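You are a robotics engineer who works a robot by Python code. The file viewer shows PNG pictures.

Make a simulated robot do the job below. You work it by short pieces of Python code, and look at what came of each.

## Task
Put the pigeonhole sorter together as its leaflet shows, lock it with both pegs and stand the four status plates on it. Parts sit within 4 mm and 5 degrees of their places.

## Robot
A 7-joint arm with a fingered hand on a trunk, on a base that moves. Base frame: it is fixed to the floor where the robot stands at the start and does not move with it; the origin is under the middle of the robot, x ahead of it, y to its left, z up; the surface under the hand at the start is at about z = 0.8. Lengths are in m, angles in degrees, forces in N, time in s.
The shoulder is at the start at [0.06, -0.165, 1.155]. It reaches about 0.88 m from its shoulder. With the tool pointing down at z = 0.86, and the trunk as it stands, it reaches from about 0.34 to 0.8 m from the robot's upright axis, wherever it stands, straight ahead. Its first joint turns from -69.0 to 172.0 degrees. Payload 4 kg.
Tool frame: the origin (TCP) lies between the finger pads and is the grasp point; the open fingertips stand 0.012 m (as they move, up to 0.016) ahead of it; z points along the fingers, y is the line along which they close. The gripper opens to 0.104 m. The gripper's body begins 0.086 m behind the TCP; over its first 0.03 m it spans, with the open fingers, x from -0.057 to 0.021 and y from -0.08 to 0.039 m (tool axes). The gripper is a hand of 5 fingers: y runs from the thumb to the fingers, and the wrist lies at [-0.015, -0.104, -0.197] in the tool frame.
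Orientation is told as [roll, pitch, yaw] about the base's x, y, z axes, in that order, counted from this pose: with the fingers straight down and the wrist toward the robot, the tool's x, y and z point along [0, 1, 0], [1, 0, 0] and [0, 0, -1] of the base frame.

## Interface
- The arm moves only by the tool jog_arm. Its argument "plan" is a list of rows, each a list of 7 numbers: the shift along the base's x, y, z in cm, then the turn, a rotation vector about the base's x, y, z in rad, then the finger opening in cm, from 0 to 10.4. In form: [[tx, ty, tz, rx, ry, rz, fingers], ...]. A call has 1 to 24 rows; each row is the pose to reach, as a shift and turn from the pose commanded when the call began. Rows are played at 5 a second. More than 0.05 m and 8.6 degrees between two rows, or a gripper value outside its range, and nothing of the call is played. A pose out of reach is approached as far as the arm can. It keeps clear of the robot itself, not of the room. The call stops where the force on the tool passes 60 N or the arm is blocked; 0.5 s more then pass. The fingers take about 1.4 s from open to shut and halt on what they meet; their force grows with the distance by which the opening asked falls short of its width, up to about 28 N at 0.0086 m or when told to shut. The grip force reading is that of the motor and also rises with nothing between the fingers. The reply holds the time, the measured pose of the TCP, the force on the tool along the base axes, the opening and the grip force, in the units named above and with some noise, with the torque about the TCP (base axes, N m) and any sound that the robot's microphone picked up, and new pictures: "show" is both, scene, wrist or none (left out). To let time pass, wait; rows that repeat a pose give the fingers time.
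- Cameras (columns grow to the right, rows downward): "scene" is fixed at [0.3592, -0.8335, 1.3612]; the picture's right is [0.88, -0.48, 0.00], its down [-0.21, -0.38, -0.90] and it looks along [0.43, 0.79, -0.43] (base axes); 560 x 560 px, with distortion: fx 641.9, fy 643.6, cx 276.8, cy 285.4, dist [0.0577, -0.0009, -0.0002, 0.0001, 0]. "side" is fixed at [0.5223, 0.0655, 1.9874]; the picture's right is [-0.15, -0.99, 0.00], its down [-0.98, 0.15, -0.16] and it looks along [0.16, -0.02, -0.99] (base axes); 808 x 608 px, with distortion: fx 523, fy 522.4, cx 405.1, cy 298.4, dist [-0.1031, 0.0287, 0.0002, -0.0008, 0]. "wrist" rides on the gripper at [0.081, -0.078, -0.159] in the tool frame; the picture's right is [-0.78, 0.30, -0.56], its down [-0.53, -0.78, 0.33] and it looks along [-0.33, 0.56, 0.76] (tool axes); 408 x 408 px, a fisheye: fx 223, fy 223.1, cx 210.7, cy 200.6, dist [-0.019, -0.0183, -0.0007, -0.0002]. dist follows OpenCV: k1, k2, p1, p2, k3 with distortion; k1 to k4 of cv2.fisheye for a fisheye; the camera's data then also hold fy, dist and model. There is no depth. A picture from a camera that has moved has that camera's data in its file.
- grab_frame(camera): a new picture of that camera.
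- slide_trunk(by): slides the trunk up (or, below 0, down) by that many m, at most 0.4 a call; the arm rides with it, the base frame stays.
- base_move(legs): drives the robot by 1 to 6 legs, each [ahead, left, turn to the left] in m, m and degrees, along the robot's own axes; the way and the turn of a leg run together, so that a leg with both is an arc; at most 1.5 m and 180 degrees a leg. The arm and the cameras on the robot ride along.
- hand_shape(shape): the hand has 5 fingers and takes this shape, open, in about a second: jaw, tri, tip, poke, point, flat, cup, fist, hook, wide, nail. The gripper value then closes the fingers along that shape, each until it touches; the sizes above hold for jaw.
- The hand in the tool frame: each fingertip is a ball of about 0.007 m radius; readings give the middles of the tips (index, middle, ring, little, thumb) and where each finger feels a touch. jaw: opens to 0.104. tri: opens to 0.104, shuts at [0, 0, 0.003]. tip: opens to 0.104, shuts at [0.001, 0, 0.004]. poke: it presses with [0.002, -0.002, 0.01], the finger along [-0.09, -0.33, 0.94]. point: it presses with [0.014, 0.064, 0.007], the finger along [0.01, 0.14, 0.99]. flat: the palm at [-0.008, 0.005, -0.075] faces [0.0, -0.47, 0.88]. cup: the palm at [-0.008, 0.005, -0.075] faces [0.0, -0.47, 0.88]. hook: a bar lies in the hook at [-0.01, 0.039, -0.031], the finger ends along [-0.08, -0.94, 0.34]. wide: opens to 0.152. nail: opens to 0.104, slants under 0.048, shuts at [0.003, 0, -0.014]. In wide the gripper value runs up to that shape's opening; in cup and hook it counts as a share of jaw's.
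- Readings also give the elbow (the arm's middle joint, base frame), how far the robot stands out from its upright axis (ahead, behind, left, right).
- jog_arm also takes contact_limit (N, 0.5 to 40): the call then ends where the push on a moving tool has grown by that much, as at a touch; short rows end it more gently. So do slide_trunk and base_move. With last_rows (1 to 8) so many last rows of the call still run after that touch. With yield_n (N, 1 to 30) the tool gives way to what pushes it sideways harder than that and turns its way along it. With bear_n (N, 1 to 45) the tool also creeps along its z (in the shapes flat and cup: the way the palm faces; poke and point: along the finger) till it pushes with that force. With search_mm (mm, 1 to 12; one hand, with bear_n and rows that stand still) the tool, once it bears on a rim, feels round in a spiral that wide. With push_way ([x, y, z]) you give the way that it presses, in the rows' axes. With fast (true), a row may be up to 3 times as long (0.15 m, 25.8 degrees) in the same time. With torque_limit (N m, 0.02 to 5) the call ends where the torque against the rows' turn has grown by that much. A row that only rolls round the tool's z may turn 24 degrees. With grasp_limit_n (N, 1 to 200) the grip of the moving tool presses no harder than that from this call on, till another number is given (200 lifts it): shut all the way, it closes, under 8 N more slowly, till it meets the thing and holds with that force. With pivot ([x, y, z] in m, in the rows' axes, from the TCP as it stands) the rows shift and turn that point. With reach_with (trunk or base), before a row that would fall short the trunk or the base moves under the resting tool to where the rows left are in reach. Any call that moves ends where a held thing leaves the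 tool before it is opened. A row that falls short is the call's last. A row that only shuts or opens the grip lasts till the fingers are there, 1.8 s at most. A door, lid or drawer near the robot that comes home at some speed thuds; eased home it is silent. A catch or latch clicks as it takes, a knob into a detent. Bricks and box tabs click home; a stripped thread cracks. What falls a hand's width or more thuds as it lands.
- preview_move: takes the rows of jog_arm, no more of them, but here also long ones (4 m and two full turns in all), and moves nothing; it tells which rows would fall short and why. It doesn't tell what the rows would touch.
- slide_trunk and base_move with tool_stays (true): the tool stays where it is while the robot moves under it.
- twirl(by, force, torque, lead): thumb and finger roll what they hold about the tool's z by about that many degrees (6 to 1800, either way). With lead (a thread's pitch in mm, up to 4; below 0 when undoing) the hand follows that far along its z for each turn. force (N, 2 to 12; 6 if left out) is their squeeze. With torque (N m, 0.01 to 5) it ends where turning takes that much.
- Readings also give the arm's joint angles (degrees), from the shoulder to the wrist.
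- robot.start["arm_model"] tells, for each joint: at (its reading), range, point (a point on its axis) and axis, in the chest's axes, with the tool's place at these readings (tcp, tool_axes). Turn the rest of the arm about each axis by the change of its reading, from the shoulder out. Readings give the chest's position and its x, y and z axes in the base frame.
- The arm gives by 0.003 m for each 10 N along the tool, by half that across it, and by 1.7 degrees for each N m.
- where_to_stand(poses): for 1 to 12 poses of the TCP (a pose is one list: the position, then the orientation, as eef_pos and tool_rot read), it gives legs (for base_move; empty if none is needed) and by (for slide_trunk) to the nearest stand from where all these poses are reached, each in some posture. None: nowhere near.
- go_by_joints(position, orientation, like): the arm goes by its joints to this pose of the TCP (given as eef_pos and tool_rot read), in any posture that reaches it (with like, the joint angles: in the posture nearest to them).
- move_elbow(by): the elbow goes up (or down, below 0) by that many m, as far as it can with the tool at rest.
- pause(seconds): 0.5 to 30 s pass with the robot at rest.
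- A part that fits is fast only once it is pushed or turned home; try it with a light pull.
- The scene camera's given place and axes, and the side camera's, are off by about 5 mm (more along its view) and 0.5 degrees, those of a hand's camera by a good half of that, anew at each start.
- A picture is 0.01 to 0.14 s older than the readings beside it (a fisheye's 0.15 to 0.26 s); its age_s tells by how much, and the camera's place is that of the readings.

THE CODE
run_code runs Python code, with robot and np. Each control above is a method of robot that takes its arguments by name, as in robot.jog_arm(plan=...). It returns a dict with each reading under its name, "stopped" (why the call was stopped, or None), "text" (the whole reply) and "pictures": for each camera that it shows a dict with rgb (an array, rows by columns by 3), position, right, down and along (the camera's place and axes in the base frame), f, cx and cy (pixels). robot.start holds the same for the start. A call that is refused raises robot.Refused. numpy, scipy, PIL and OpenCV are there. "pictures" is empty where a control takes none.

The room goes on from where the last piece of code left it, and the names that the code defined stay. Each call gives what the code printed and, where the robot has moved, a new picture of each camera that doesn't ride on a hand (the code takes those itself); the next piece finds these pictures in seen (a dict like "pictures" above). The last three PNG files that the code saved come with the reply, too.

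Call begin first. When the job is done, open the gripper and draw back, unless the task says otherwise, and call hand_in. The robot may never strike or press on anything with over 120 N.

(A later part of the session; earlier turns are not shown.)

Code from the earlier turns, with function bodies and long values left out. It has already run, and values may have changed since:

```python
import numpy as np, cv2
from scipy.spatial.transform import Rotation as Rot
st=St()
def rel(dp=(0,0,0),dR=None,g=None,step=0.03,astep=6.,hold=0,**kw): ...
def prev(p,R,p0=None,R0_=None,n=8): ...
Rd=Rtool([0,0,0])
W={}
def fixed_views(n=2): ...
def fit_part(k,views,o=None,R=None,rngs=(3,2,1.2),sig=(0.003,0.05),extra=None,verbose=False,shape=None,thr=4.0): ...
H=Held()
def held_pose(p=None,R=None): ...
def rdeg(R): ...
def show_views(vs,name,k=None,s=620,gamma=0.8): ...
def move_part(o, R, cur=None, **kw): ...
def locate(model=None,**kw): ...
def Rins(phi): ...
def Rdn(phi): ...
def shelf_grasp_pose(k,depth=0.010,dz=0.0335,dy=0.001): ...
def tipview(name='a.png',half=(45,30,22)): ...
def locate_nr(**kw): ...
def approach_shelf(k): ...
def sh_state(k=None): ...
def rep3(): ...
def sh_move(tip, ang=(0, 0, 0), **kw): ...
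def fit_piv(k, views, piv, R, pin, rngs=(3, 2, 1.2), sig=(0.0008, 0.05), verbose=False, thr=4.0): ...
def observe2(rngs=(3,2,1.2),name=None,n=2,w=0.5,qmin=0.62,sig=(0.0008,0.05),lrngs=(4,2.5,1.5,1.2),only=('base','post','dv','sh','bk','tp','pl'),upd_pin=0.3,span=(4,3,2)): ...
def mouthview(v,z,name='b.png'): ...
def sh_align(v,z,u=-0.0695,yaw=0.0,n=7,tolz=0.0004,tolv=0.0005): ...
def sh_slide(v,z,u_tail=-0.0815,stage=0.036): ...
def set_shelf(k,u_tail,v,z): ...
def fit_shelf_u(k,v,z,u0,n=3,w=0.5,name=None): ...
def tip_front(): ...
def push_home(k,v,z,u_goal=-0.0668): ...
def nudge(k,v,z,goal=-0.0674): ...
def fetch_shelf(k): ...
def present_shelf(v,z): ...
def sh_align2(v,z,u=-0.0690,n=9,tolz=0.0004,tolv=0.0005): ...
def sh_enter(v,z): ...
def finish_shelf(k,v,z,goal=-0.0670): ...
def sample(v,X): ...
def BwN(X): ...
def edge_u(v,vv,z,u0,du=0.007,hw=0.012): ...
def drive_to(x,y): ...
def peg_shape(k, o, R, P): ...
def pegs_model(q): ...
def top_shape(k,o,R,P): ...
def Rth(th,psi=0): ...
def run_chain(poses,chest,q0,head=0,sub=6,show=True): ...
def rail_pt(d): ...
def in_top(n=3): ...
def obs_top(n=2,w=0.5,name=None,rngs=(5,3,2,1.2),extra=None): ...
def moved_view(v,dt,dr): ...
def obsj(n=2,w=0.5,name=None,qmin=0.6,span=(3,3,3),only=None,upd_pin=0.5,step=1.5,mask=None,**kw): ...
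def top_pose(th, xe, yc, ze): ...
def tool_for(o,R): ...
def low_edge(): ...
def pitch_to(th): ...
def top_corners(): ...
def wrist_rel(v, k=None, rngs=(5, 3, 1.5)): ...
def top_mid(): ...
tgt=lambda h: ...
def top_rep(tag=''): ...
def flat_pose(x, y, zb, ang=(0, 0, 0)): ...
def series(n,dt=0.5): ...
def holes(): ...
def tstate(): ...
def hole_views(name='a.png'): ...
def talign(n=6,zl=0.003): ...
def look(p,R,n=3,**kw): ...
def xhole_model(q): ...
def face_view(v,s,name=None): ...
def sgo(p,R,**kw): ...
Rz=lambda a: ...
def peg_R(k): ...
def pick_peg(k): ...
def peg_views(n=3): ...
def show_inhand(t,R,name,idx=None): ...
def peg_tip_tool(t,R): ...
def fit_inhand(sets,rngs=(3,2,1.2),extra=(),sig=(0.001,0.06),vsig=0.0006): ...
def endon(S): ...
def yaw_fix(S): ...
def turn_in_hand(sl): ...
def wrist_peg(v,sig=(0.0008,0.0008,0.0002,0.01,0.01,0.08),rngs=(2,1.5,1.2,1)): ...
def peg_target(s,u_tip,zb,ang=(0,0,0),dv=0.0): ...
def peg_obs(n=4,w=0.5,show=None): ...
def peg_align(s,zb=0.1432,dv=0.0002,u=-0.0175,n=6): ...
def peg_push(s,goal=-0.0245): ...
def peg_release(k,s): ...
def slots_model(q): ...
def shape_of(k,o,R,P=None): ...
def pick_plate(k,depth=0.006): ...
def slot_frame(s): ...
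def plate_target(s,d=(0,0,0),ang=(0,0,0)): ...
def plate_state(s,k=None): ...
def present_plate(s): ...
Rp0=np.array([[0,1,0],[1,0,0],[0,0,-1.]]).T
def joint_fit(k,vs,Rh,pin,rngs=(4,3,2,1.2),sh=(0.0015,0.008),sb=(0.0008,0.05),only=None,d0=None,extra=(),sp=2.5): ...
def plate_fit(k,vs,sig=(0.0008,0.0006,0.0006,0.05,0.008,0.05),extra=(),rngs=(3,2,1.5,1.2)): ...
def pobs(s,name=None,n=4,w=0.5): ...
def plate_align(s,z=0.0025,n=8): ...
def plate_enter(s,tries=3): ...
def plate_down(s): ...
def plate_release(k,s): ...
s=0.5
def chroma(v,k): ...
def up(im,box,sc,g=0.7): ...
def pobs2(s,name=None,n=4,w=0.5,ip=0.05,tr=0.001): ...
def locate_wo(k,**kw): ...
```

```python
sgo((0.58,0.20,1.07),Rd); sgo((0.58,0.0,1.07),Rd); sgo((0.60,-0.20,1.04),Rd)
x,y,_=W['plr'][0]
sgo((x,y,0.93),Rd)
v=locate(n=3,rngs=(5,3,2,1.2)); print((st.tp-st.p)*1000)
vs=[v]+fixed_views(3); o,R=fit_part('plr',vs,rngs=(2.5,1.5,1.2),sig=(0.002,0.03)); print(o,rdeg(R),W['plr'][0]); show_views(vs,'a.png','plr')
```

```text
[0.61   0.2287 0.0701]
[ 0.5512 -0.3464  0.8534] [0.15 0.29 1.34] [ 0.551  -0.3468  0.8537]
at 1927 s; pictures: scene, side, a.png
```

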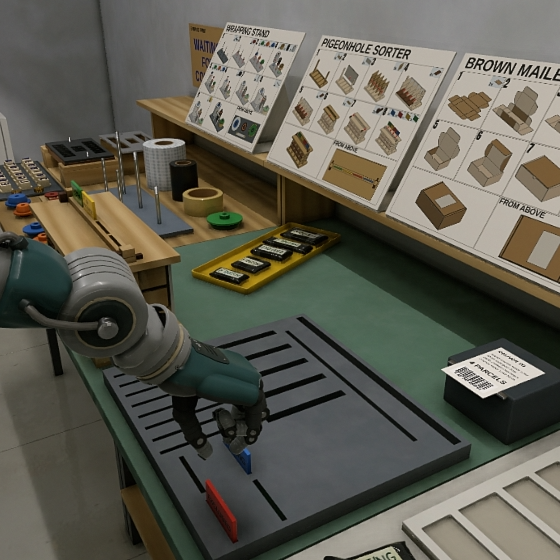

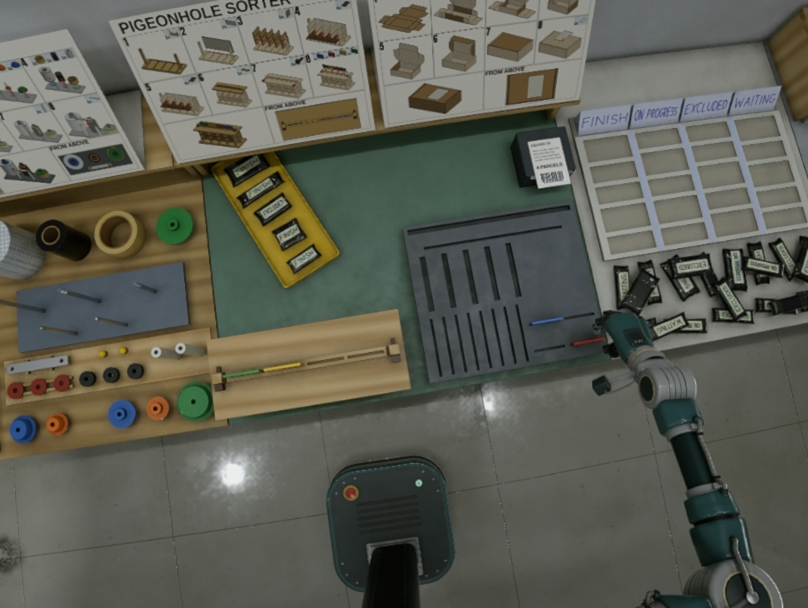

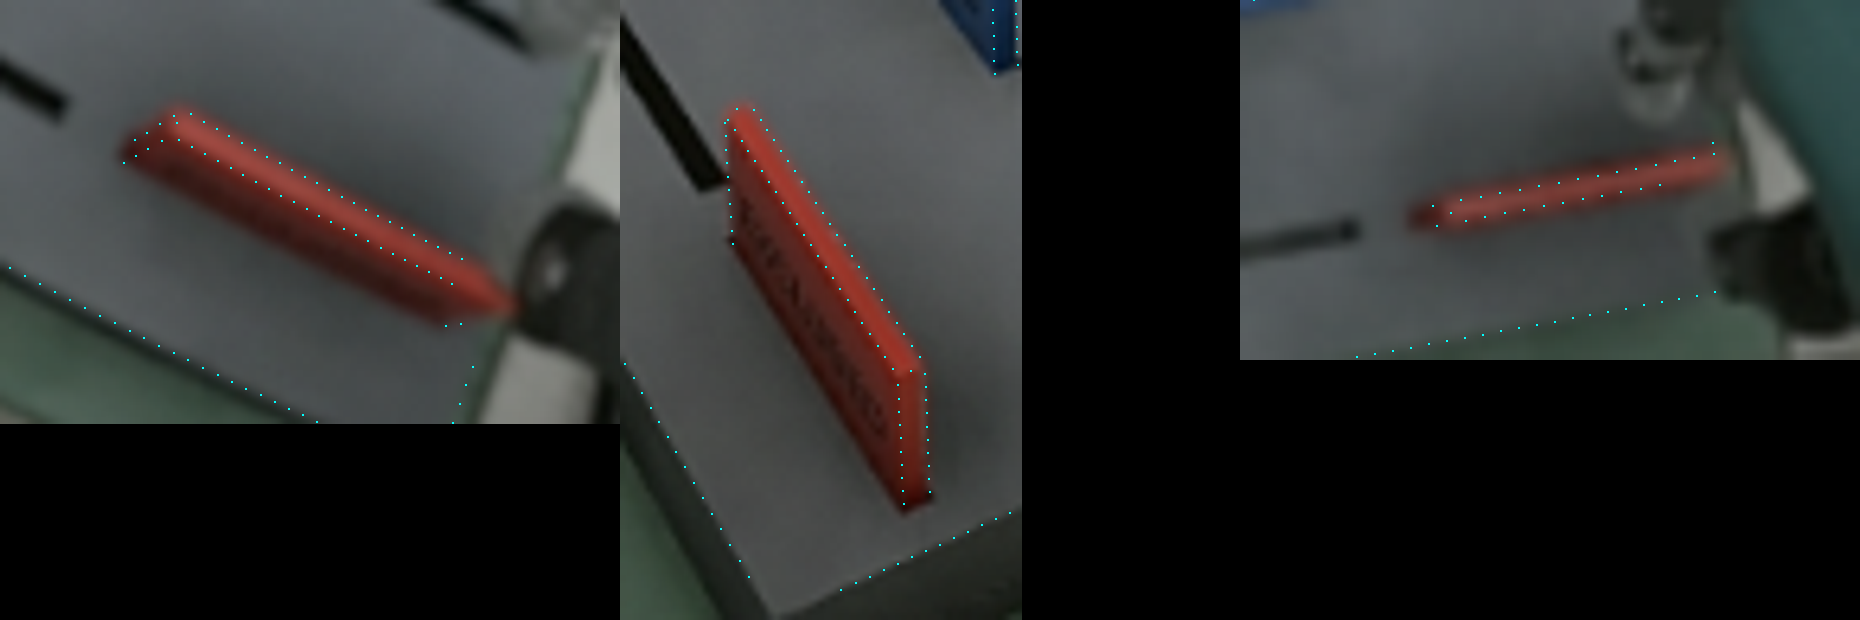

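```python
pick_plate('plr'); k='plr'; s=-0.5
H.pin0=np.r_[0,H.pin[1:]]; H.ip=Rot.from_matrix(H.R@Rp0.T).as_rotvec()[1]; print(H.pin0,H.ip)
sgo((0.56,st.p[1]+0.0,0.96),Rd)
sgo((0.58,st.p[1]+0.06,1.05),Rd); sgo((0.58,0.0,1.06),Rd); W[H.k]=held_pose()
o,R=plate_target(s,(0,0,0.04)); t=prev(*tool_for(o,R)).split('\n')[0]; assert t.startswith('every'),t
move_part(o,R,step=0.02); pobs2(s,'a.png',ip=0.02,tr=0.0007)
```

```text
err [-0.4  1.2 -5.1] [-0.04  0.19 -0.34] [ 0.0012 -0.0011 -0.0011]
at [0.3 1.  0.3] None [-0.39, 0.31, 0.57] None
6.3 [[0.0093, 0.0005, 0.0044], [-0.0077, 0.0015, 0.0042], None, None, [0.0012, -0.0038, 0.0028]] [0.39, -0.44, -0.13]
None
[ 0.      0.001  -0.0057] -0.0008147166962383665
t 1950.3 foot [-3.7  0.9 40.7] L [-3.4 35.4 40.5] R [ -3.9 -33.6  40.9] ang [-0.26  0.33 -0.38] tcp [ 1.1  0.3 -5.6] inhand [ 0.5  -0.31  0.61] F [0.25, 0.42, -0.22]
at 1950 s; pictures: scene, side, a.png
```

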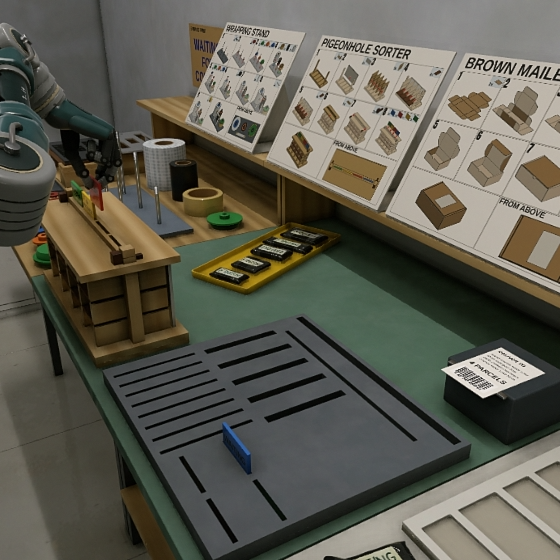

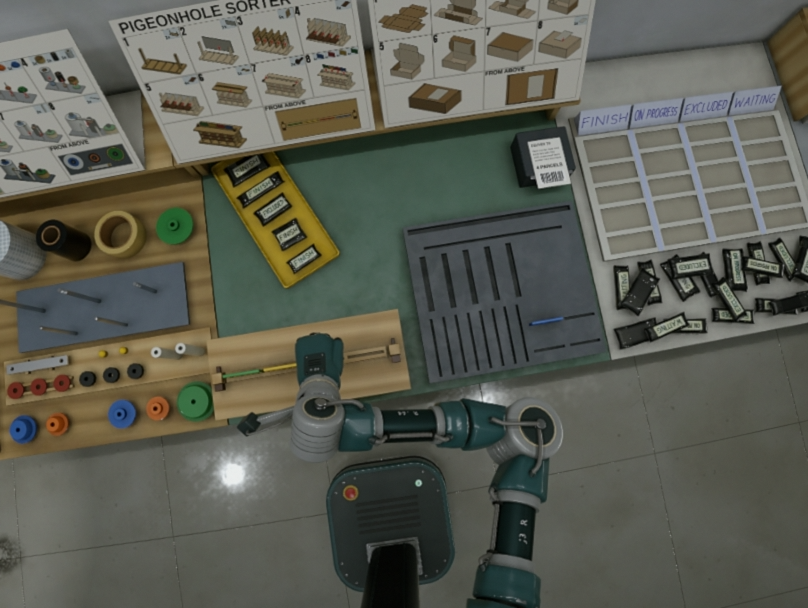

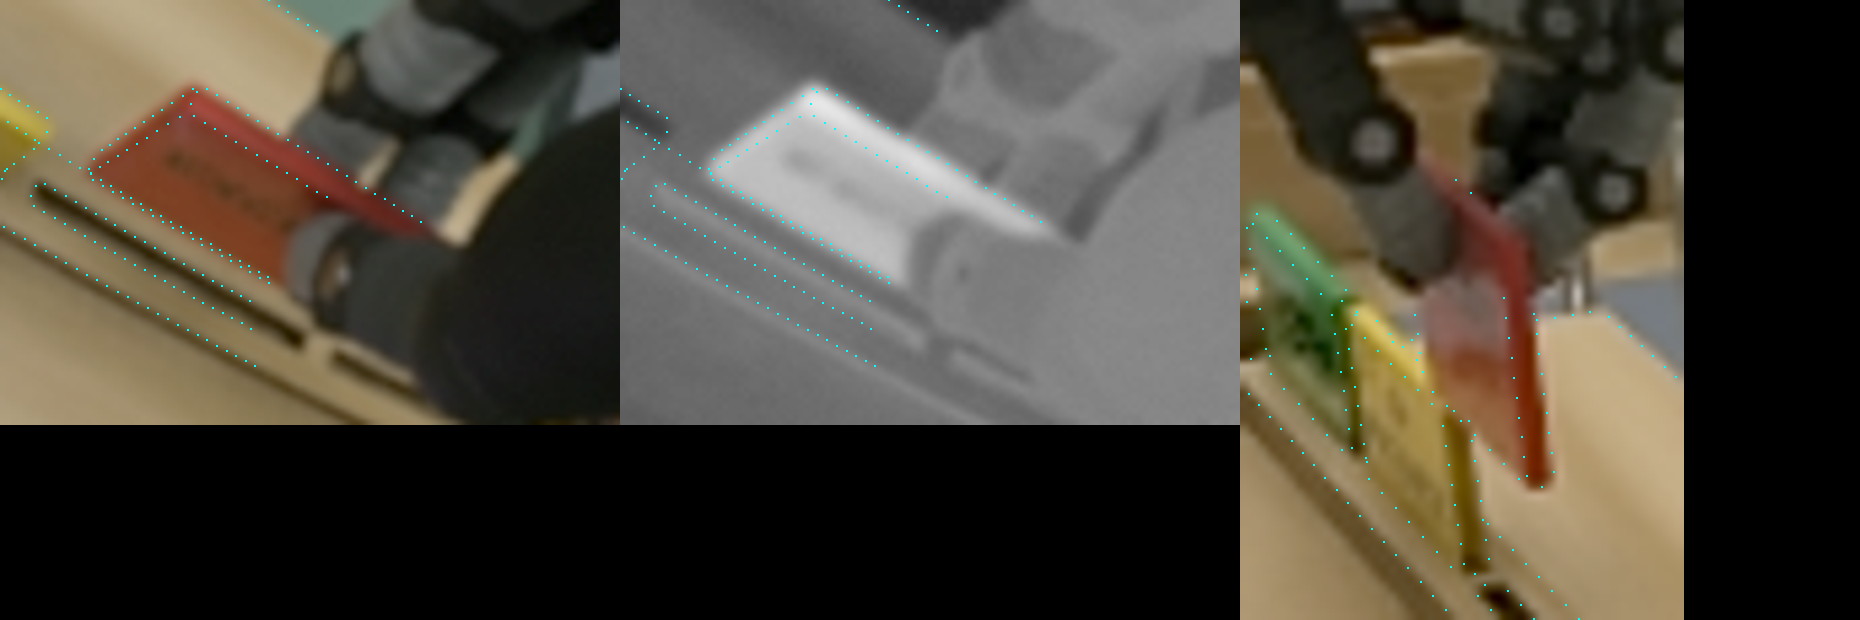

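```python
def corner_align(s,u0=0.0003,v0=0.0012,z=0.0042,n=7):
    c,Rs=slot_frame(s)
    for i in range(n+1):
        m,l,r,a=plate_state(s)
        if abs(r[0]-u0)<0.0004 and abs(l[0]-u0)<0.0009 and abs(m[1]-v0)<0.0008 and abs(m[2]-z)<0.0012 and abs(a[1])<2 and 1.8<a[0]<4.2: return True
        if i==n: return False
        if abs(a[2])>1.0 or abs(a[1])>1.8 or abs(a[0]-3)>1.1: move_part(*plate_target(s,(u0,v0,z+0.0005),(3,a[1] if abs(a[1])<1 else 0,0)),step=0.0015,astep=1,hold=1)
        else:
            e=np.array([u0-(0.7*r[0]+0.3*l[0]),v0-m[1],z-m[2]])
            if abs(e[2])<0.0007: e[2]=0
            rel(Rs@(e*0.75),step=0.0015,hold=1)
        pobs2(s,ip=0.02,tr=0.0007)
move_part(*plate_target(s,(0,0.0012,0.008),(3,0,0)),step=0.005,hold=1); pobs2(s,ip=0.02,tr=0.0007)
print(corner_align(s)); pobs2(s,'a.png',ip=0.02,tr=0.0007)
```

```text
t 1952.8 foot [2.9 1.5 8.8] L [ 1.5 35.9 10.4] R [  4.3 -33.    7.1] ang [ 2.72 -0.96  2.32] tcp [ 1.3  0.5 -5.3] inhand [-0.52 -0.43 -1.72] F [0.36, -0.17, -0.33]
t 1954.5 foot [-0.8  1.8  4.6] L [-1.  36.3  6.6] R [ -0.6 -32.6   2.6] ang [ 3.36 -0.23  0.32] tcp [ 1.2  0.2 -5.3] inhand [ 0.29 -0.19 -1.67] F [-0.27, -0.26, -0.04]
t 1955.7 foot [-0.2  1.9  4.6] L [-0.6 36.3  6.8] R [  0.1 -32.6   2.4] ang [3.65 0.44 0.56] tcp [ 1.2  0.3 -5.2] inhand [ 1.03  0.09 -1.89] F [-0.09, 0.04, -0.53]
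True
t 1956.2 foot [-0.5  1.9  4.6] L [-0.9 36.3  6.9] R [ -0.1 -32.5   2.2] ang [3.92 0.73 0.74] tcp [ 1.2  0.4 -5.2] inhand [ 1.26  0.36 -2.05] F [0.12, -0.42, -0.39]
at 1956 s; pictures: scene, side, a.png
```

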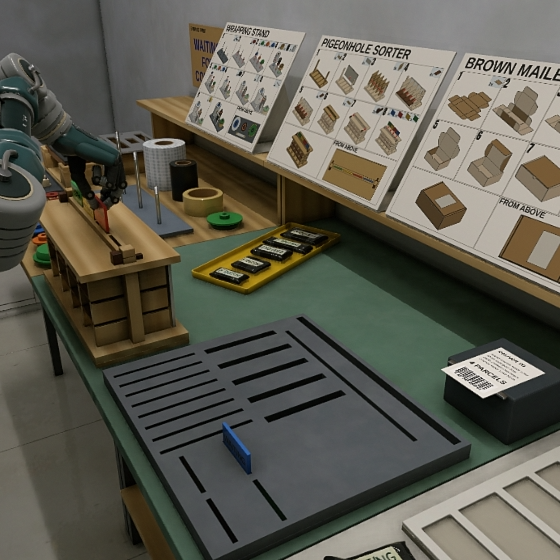

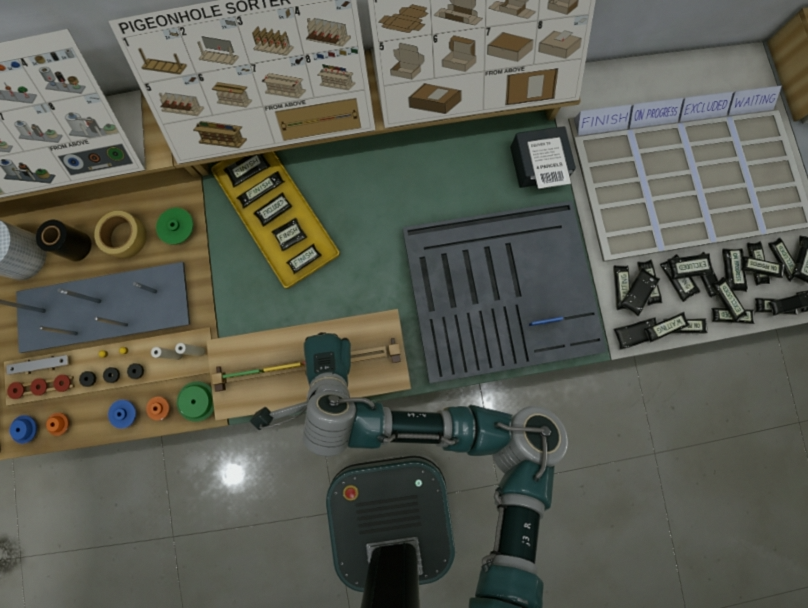

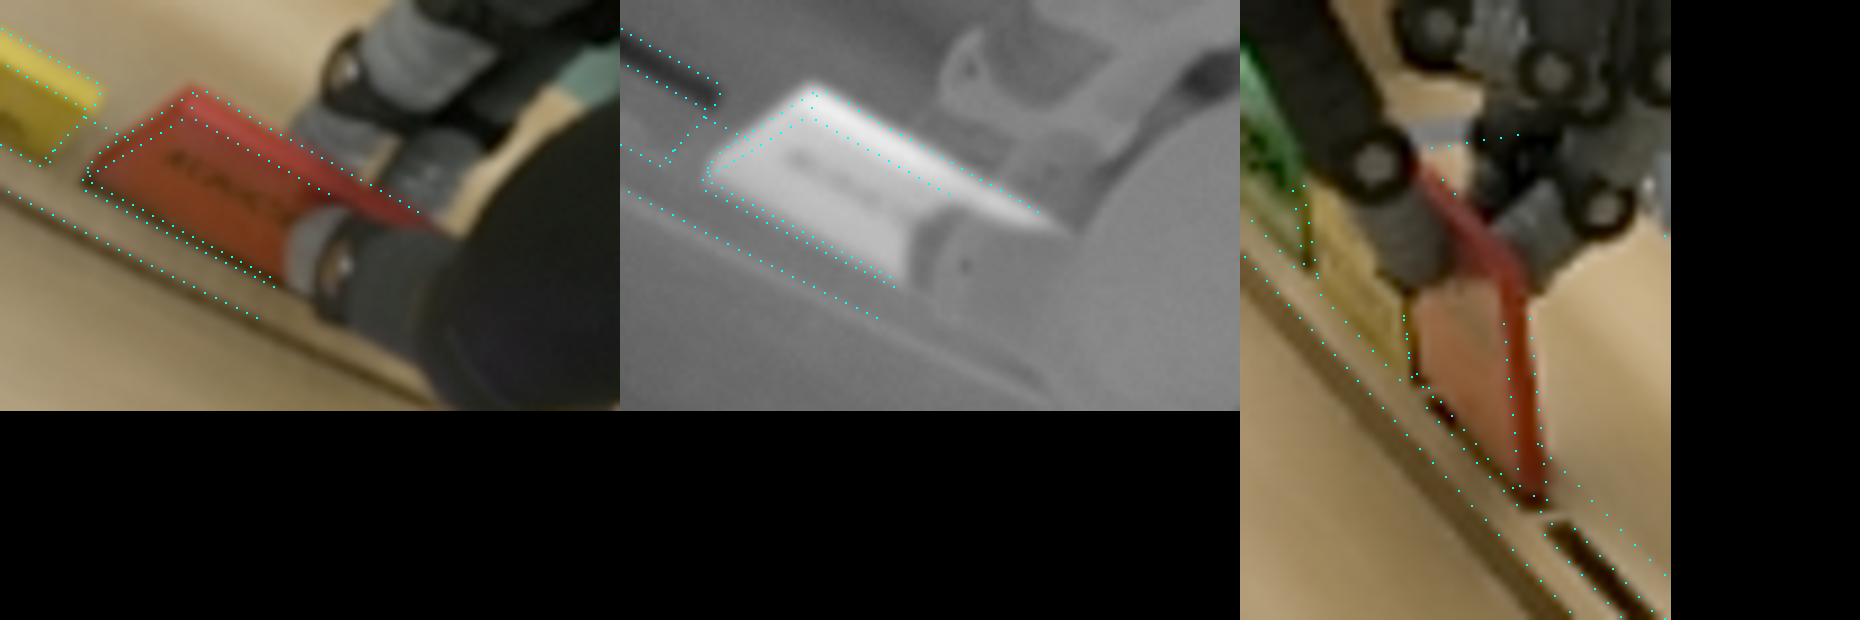

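```python
c_,Rs=slot_frame(s)
r_=rel(Rs@np.array([0.0004,-0.0005,-0.0052]),step=0.0005,hold=1,contact_limit=1.5); print(r_['stopped']); pobs2(s,'a.png',ip=0.03,tr=0.0007)
```

```text
None
t 1959.3 foot [-0.   1.1 -0.7] L [-0.8 35.6  1.7] R [  0.8 -33.3  -3.2] ang [4.08 1.3  1.38] tcp [ 0.9  0.3 -5.4] inhand [ 1.86  0.51 -2.67] F [-0.13, -0.37, 0.3]
at 1959 s; pictures: scene, side, a.png
```

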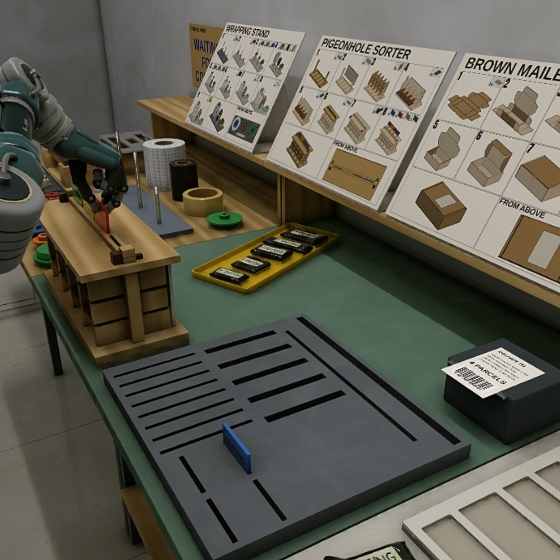

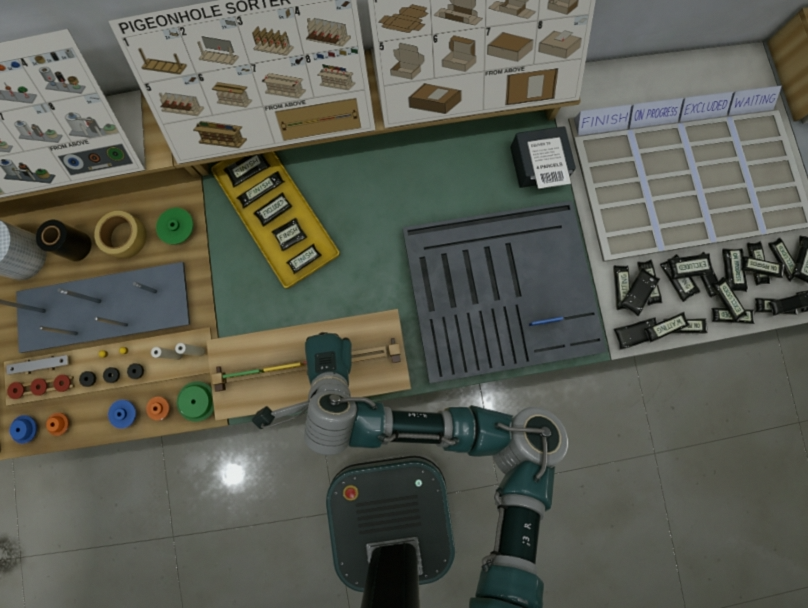

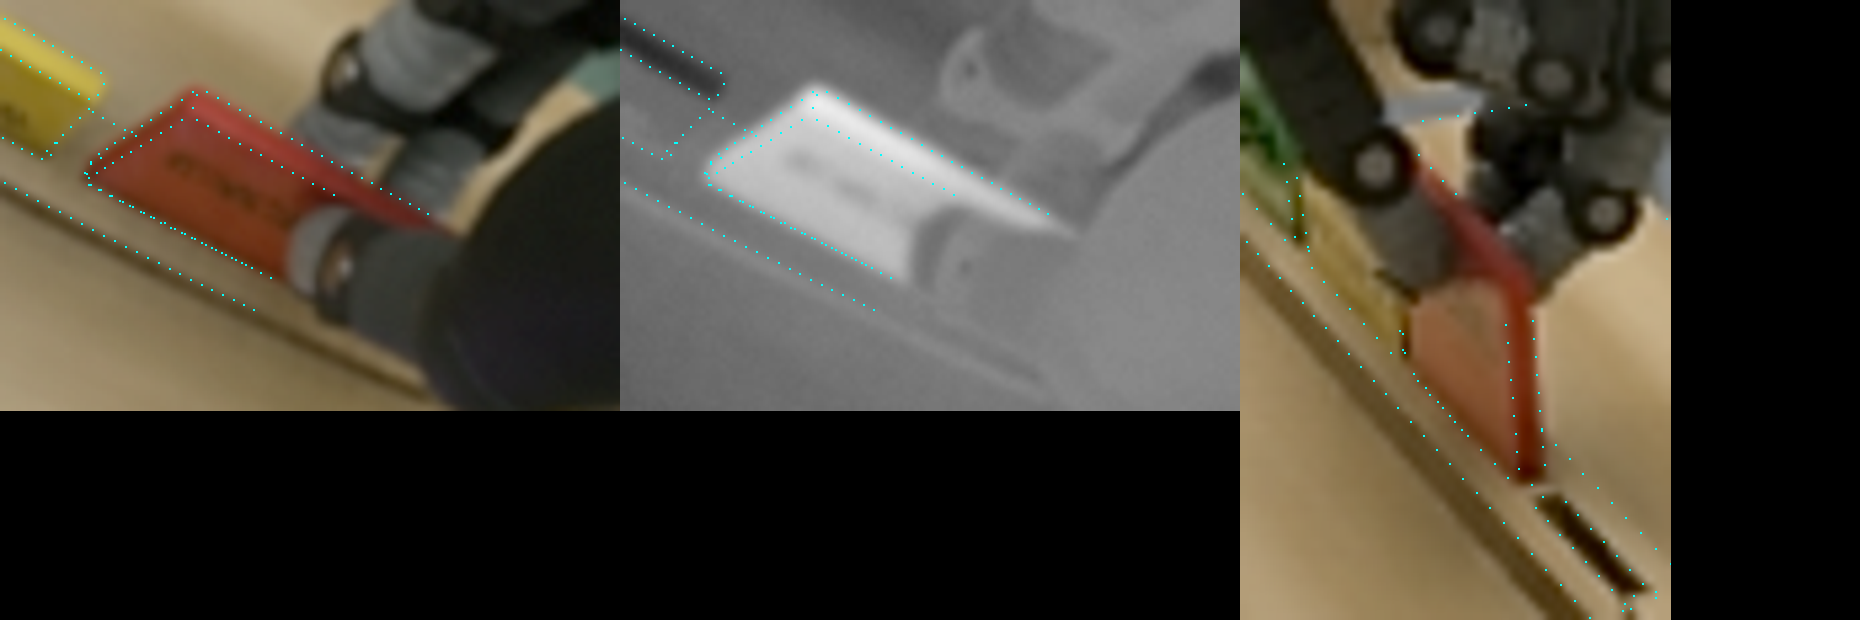

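```python
m,l,r,a=plate_state(s)
move_part(*plate_target(s,(0.0004,-0.0006,m[2]),(a[0]-0.3,0.5,0.2)),step=0.0005,astep=0.4,hold=1,contact_limit=2); print(st.r['stopped']); m,l,r,a=pobs2(s,ip=0.03,tr=0.0007)
assert l[1]<0.0348 and abs(l[0]-0.0003)<0.0011
move_part(*plate_target(s,(0.0004,-0.0004,-0.0045),(0.3,0.3,0)),step=0.0005,astep=0.4,hold=1,contact_limit=2.5); print(st.r['stopped']); m,l,r,a=pobs2(s,'a.png')
```

```text
None
t 1961.2 foot [-0.3 -0.3 -0.5] L [-0.6 34.1  2.2] R [ -0.  -34.7  -3.1] ang [4.41 0.52 0.48] tcp [ 0.8  0.1 -5.3] inhand [ 1.91  1.13 -3.24] F [0.2, 0.19, -0.17]
None
t 1964.3 foot [ 0.1 -0.5 -4.7] L [ 0.1 34.  -4.6] R [  0.1 -35.   -4.7] ang [0.14 0.41 0.05] tcp [ 0.8  0.1 -5.2] inhand [ 1.92  0.81 -3.02] F [-0.33, 0.28, -0.51]
at 1964 s; pictures: scene, side, a.png
```

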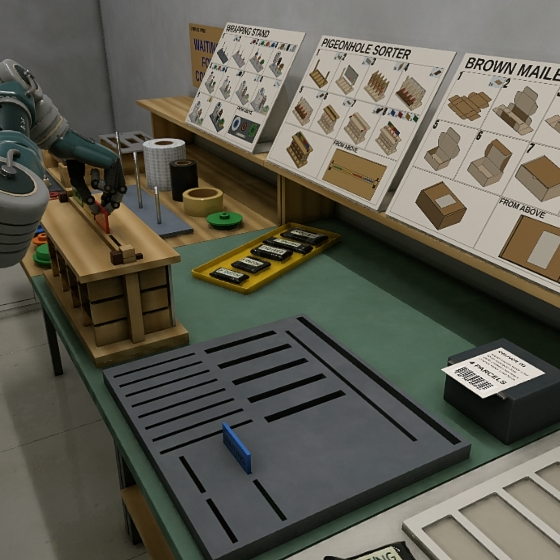

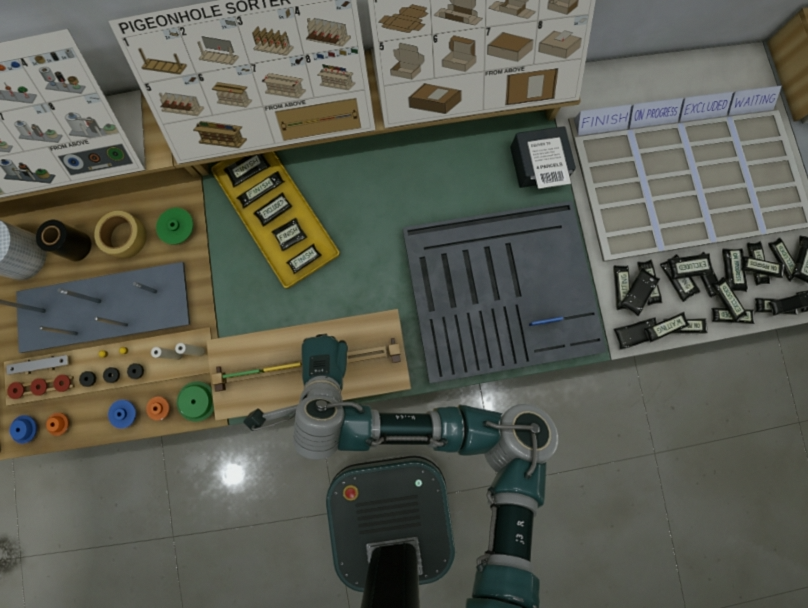

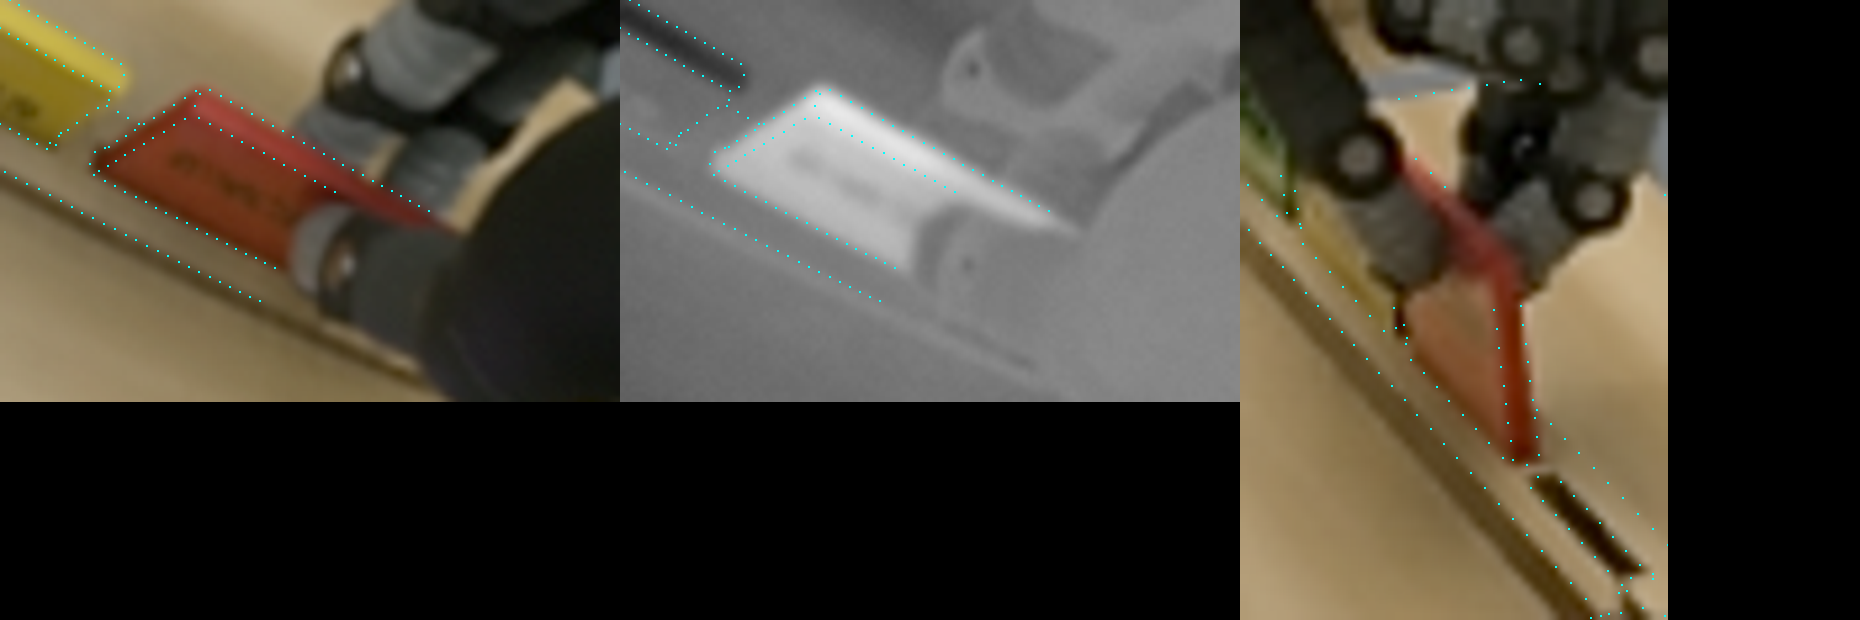

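```python
H.pin0=np.array([0,-0.0002,-0.0053]); zf=plate_down(s)
if zf<-0.0112: plate_release(k,s)
```

```text
tcp [ 1.1 -0.5 34.2] foot z -4.6
None [-0.14, 0.02, -0.42]
tcp [ 0.5 -0.4 29.4] foot z -9.4
stopped in row 6: the force on the tool changed by as much as was asked; the commanded pose now lies on the row's line, as far along as the tool got [-0.22, 0.86, 1.33]
tcp [ 1.8 -0.4 27.9] foot z -10.9
at 1969 s; pictures: scene, side
```

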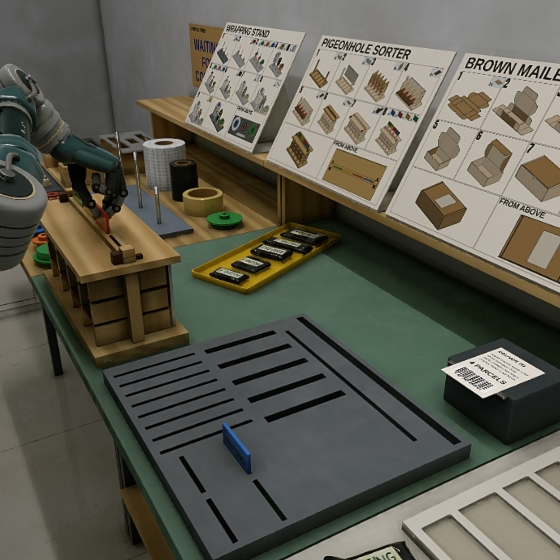

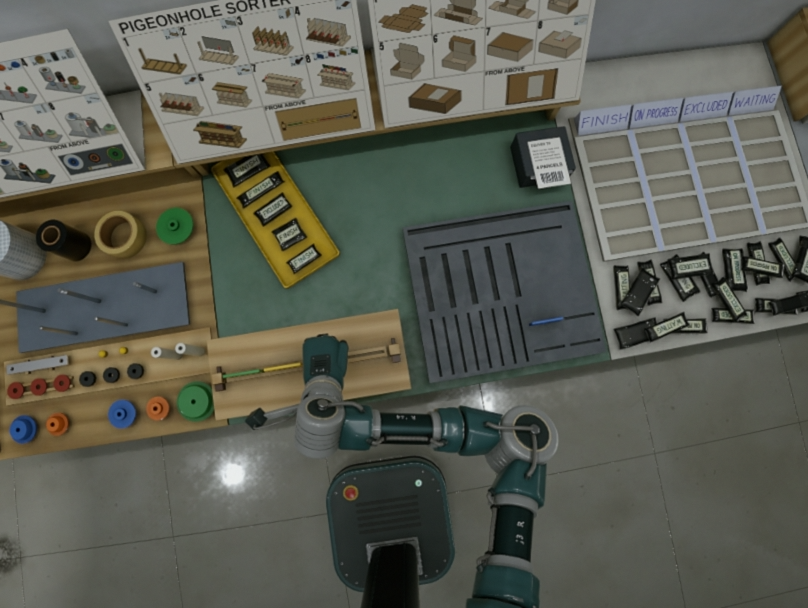

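```python
zf=plate_down(s)
if zf<-0.0108: plate_release(k,s)
```

```text
tcp [ 1.8 -0.4 27.9] foot z -10.9
stopped in row 7: the force on the tool changed by as much as was asked; the commanded pose now lies on the row's line, as far along as the tool got [-0.01, 0.21, 1.48]
tcp [ 2.  -0.2 27.6] foot z -11.2
plr top [ 0.4 -0.1 31.5] ang [-0.32 -0.15 -0.48]
at 1978 s; pictures: scene, side, a.png
```

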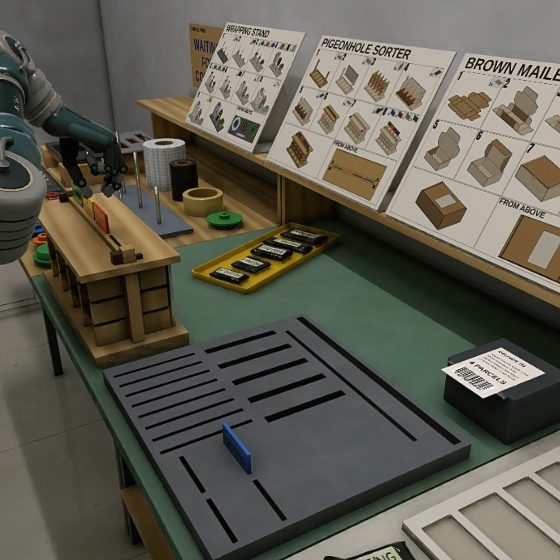

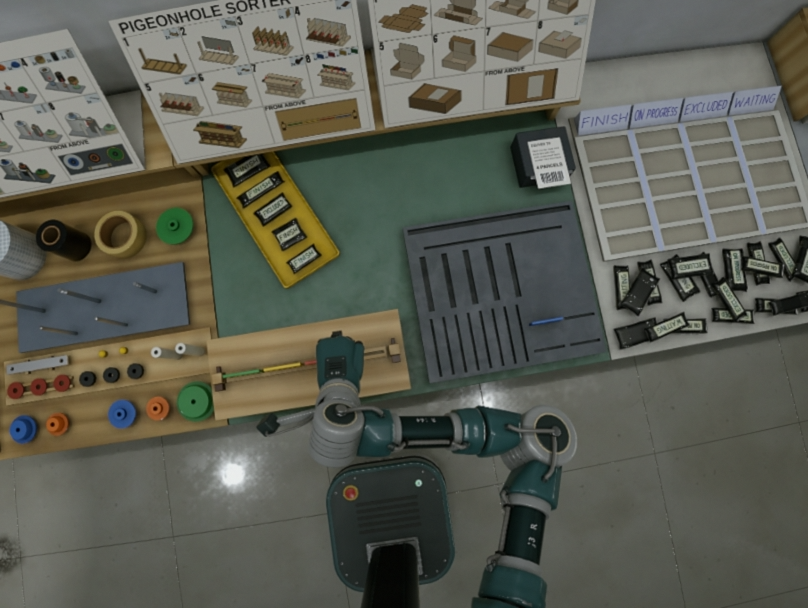

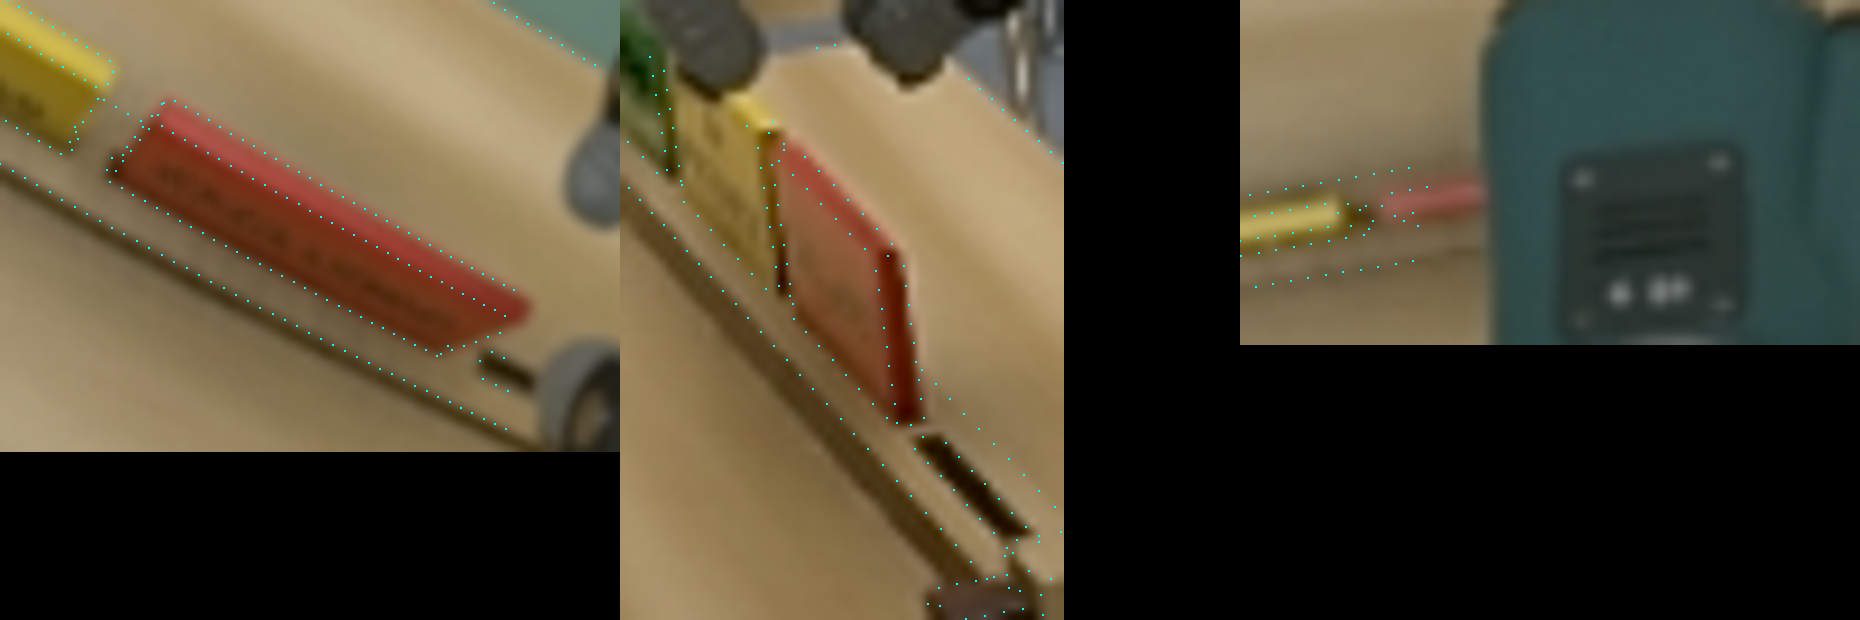

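```python
sgo((0.58,0.14,1.07),Rd); sgo((0.58,0.0,1.07),Rd); sgo((0.60,-0.20,1.04),Rd)
x,y,_=W['plb'][0]
sgo((x,y,0.93),Rd)
v=locate(n=3,rngs=(5,3,2,1.2)); print((st.tp-st.p)*1000)
vs=[v]+fixed_views(3); o,R=fit_part('plb',vs,rngs=(2.5,1.5,1.2),sig=(0.002,0.03)); print(o,rdeg(R),W['plb'][0]); show_views(vs,'a.png','plb')
```

```text
[0.7859 0.2384 0.2037]
[ 0.6094 -0.2618  0.8533] [-0.17  0.06  1.25] [ 0.6094 -0.2616  0.8532]
at 1985 s; pictures: scene, side, a.png
```

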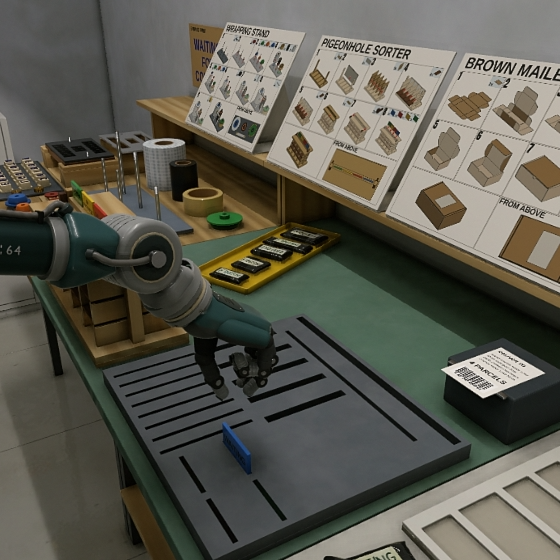

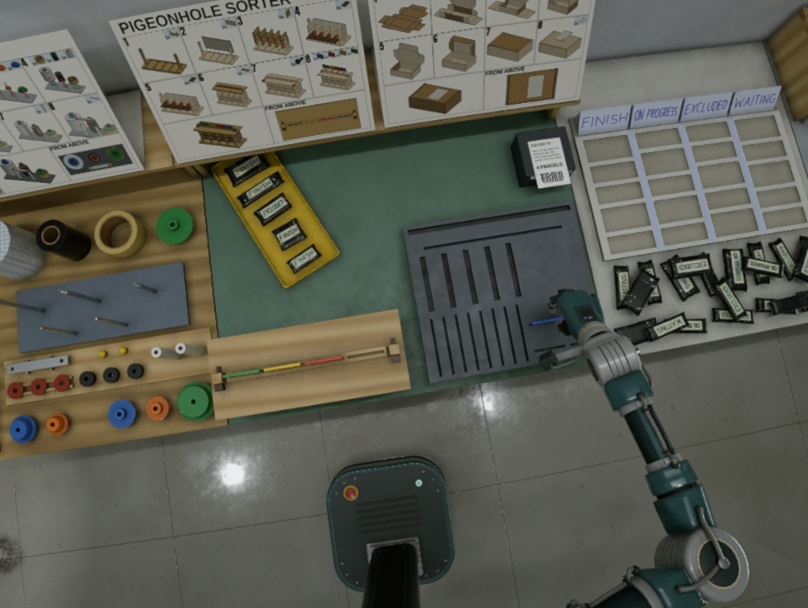

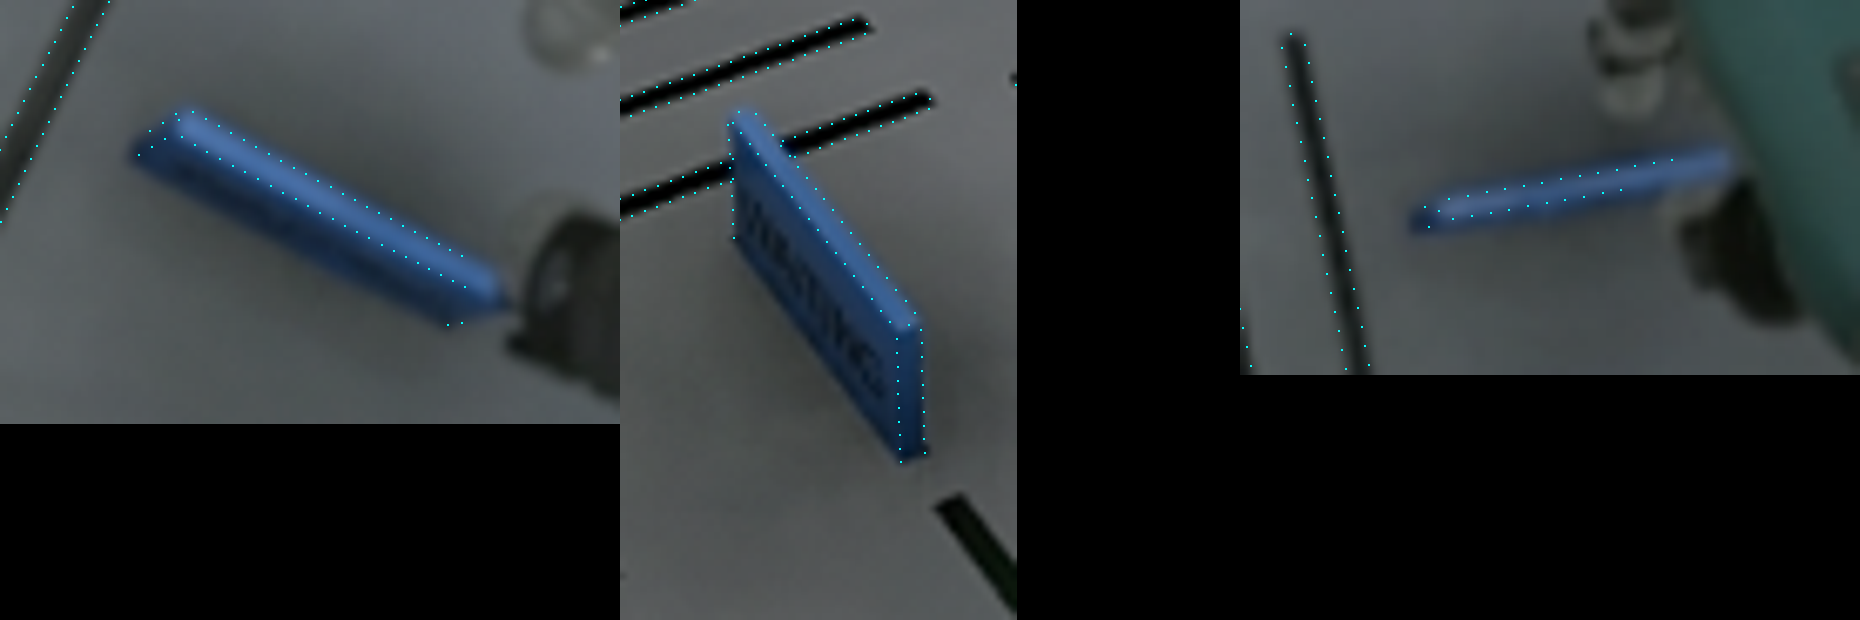

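```python
pick_plate('plb'); k='plb'; s=-1.5
H.pin0=np.r_[0,H.pin[1:]]; H.ip=Rot.from_matrix(H.R@Rp0.T).as_rotvec()[1]; print(H.pin0,H.ip)
sgo((0.59,st.p[1]+0.04,1.05),Rd); sgo((0.58,0.0,1.06),Rd); W[H.k]=held_pose()
o,R=plate_target(s,(0,0,0.04)); t=prev(*tool_for(o,R)).split('\n')[0]; assert t.startswith('every'),t
move_part(o,R,step=0.02); pobs2(s,'a.png',ip=0.02,tr=0.0007)
```

```text
err [-0.6 -0.3 -4.5] [ 0.08 -0.21 -0.06] [-0.0014 -0.0003 -0.0013]
at [ 0.  -0.6 -0.7] None [-0.01, 0.51, -0.2] None
6.0 [[0.0093, 0.002, 0.0032], [-0.0093, 0.0012, 0.0034], None, None, [-0.0007, -0.0038, 0.0028]] [0.35, 0.21, 0.07]
None
[ 0.     -0.0006 -0.0067] 0.0013522488321772563
t 2006.9 foot [-2.8  1.6 39.4] L [-3.6 36.1 39.3] R [ -2.1 -32.9  39.5] ang [-0.14  2.23  1.25] tcp [ 0.4 -0.9 -6.8] inhand [ 2.33 -0.01 -1.05] F [0.09, -0.01, -0.12]
at 2007 s; pictures: scene, side, a.png
```

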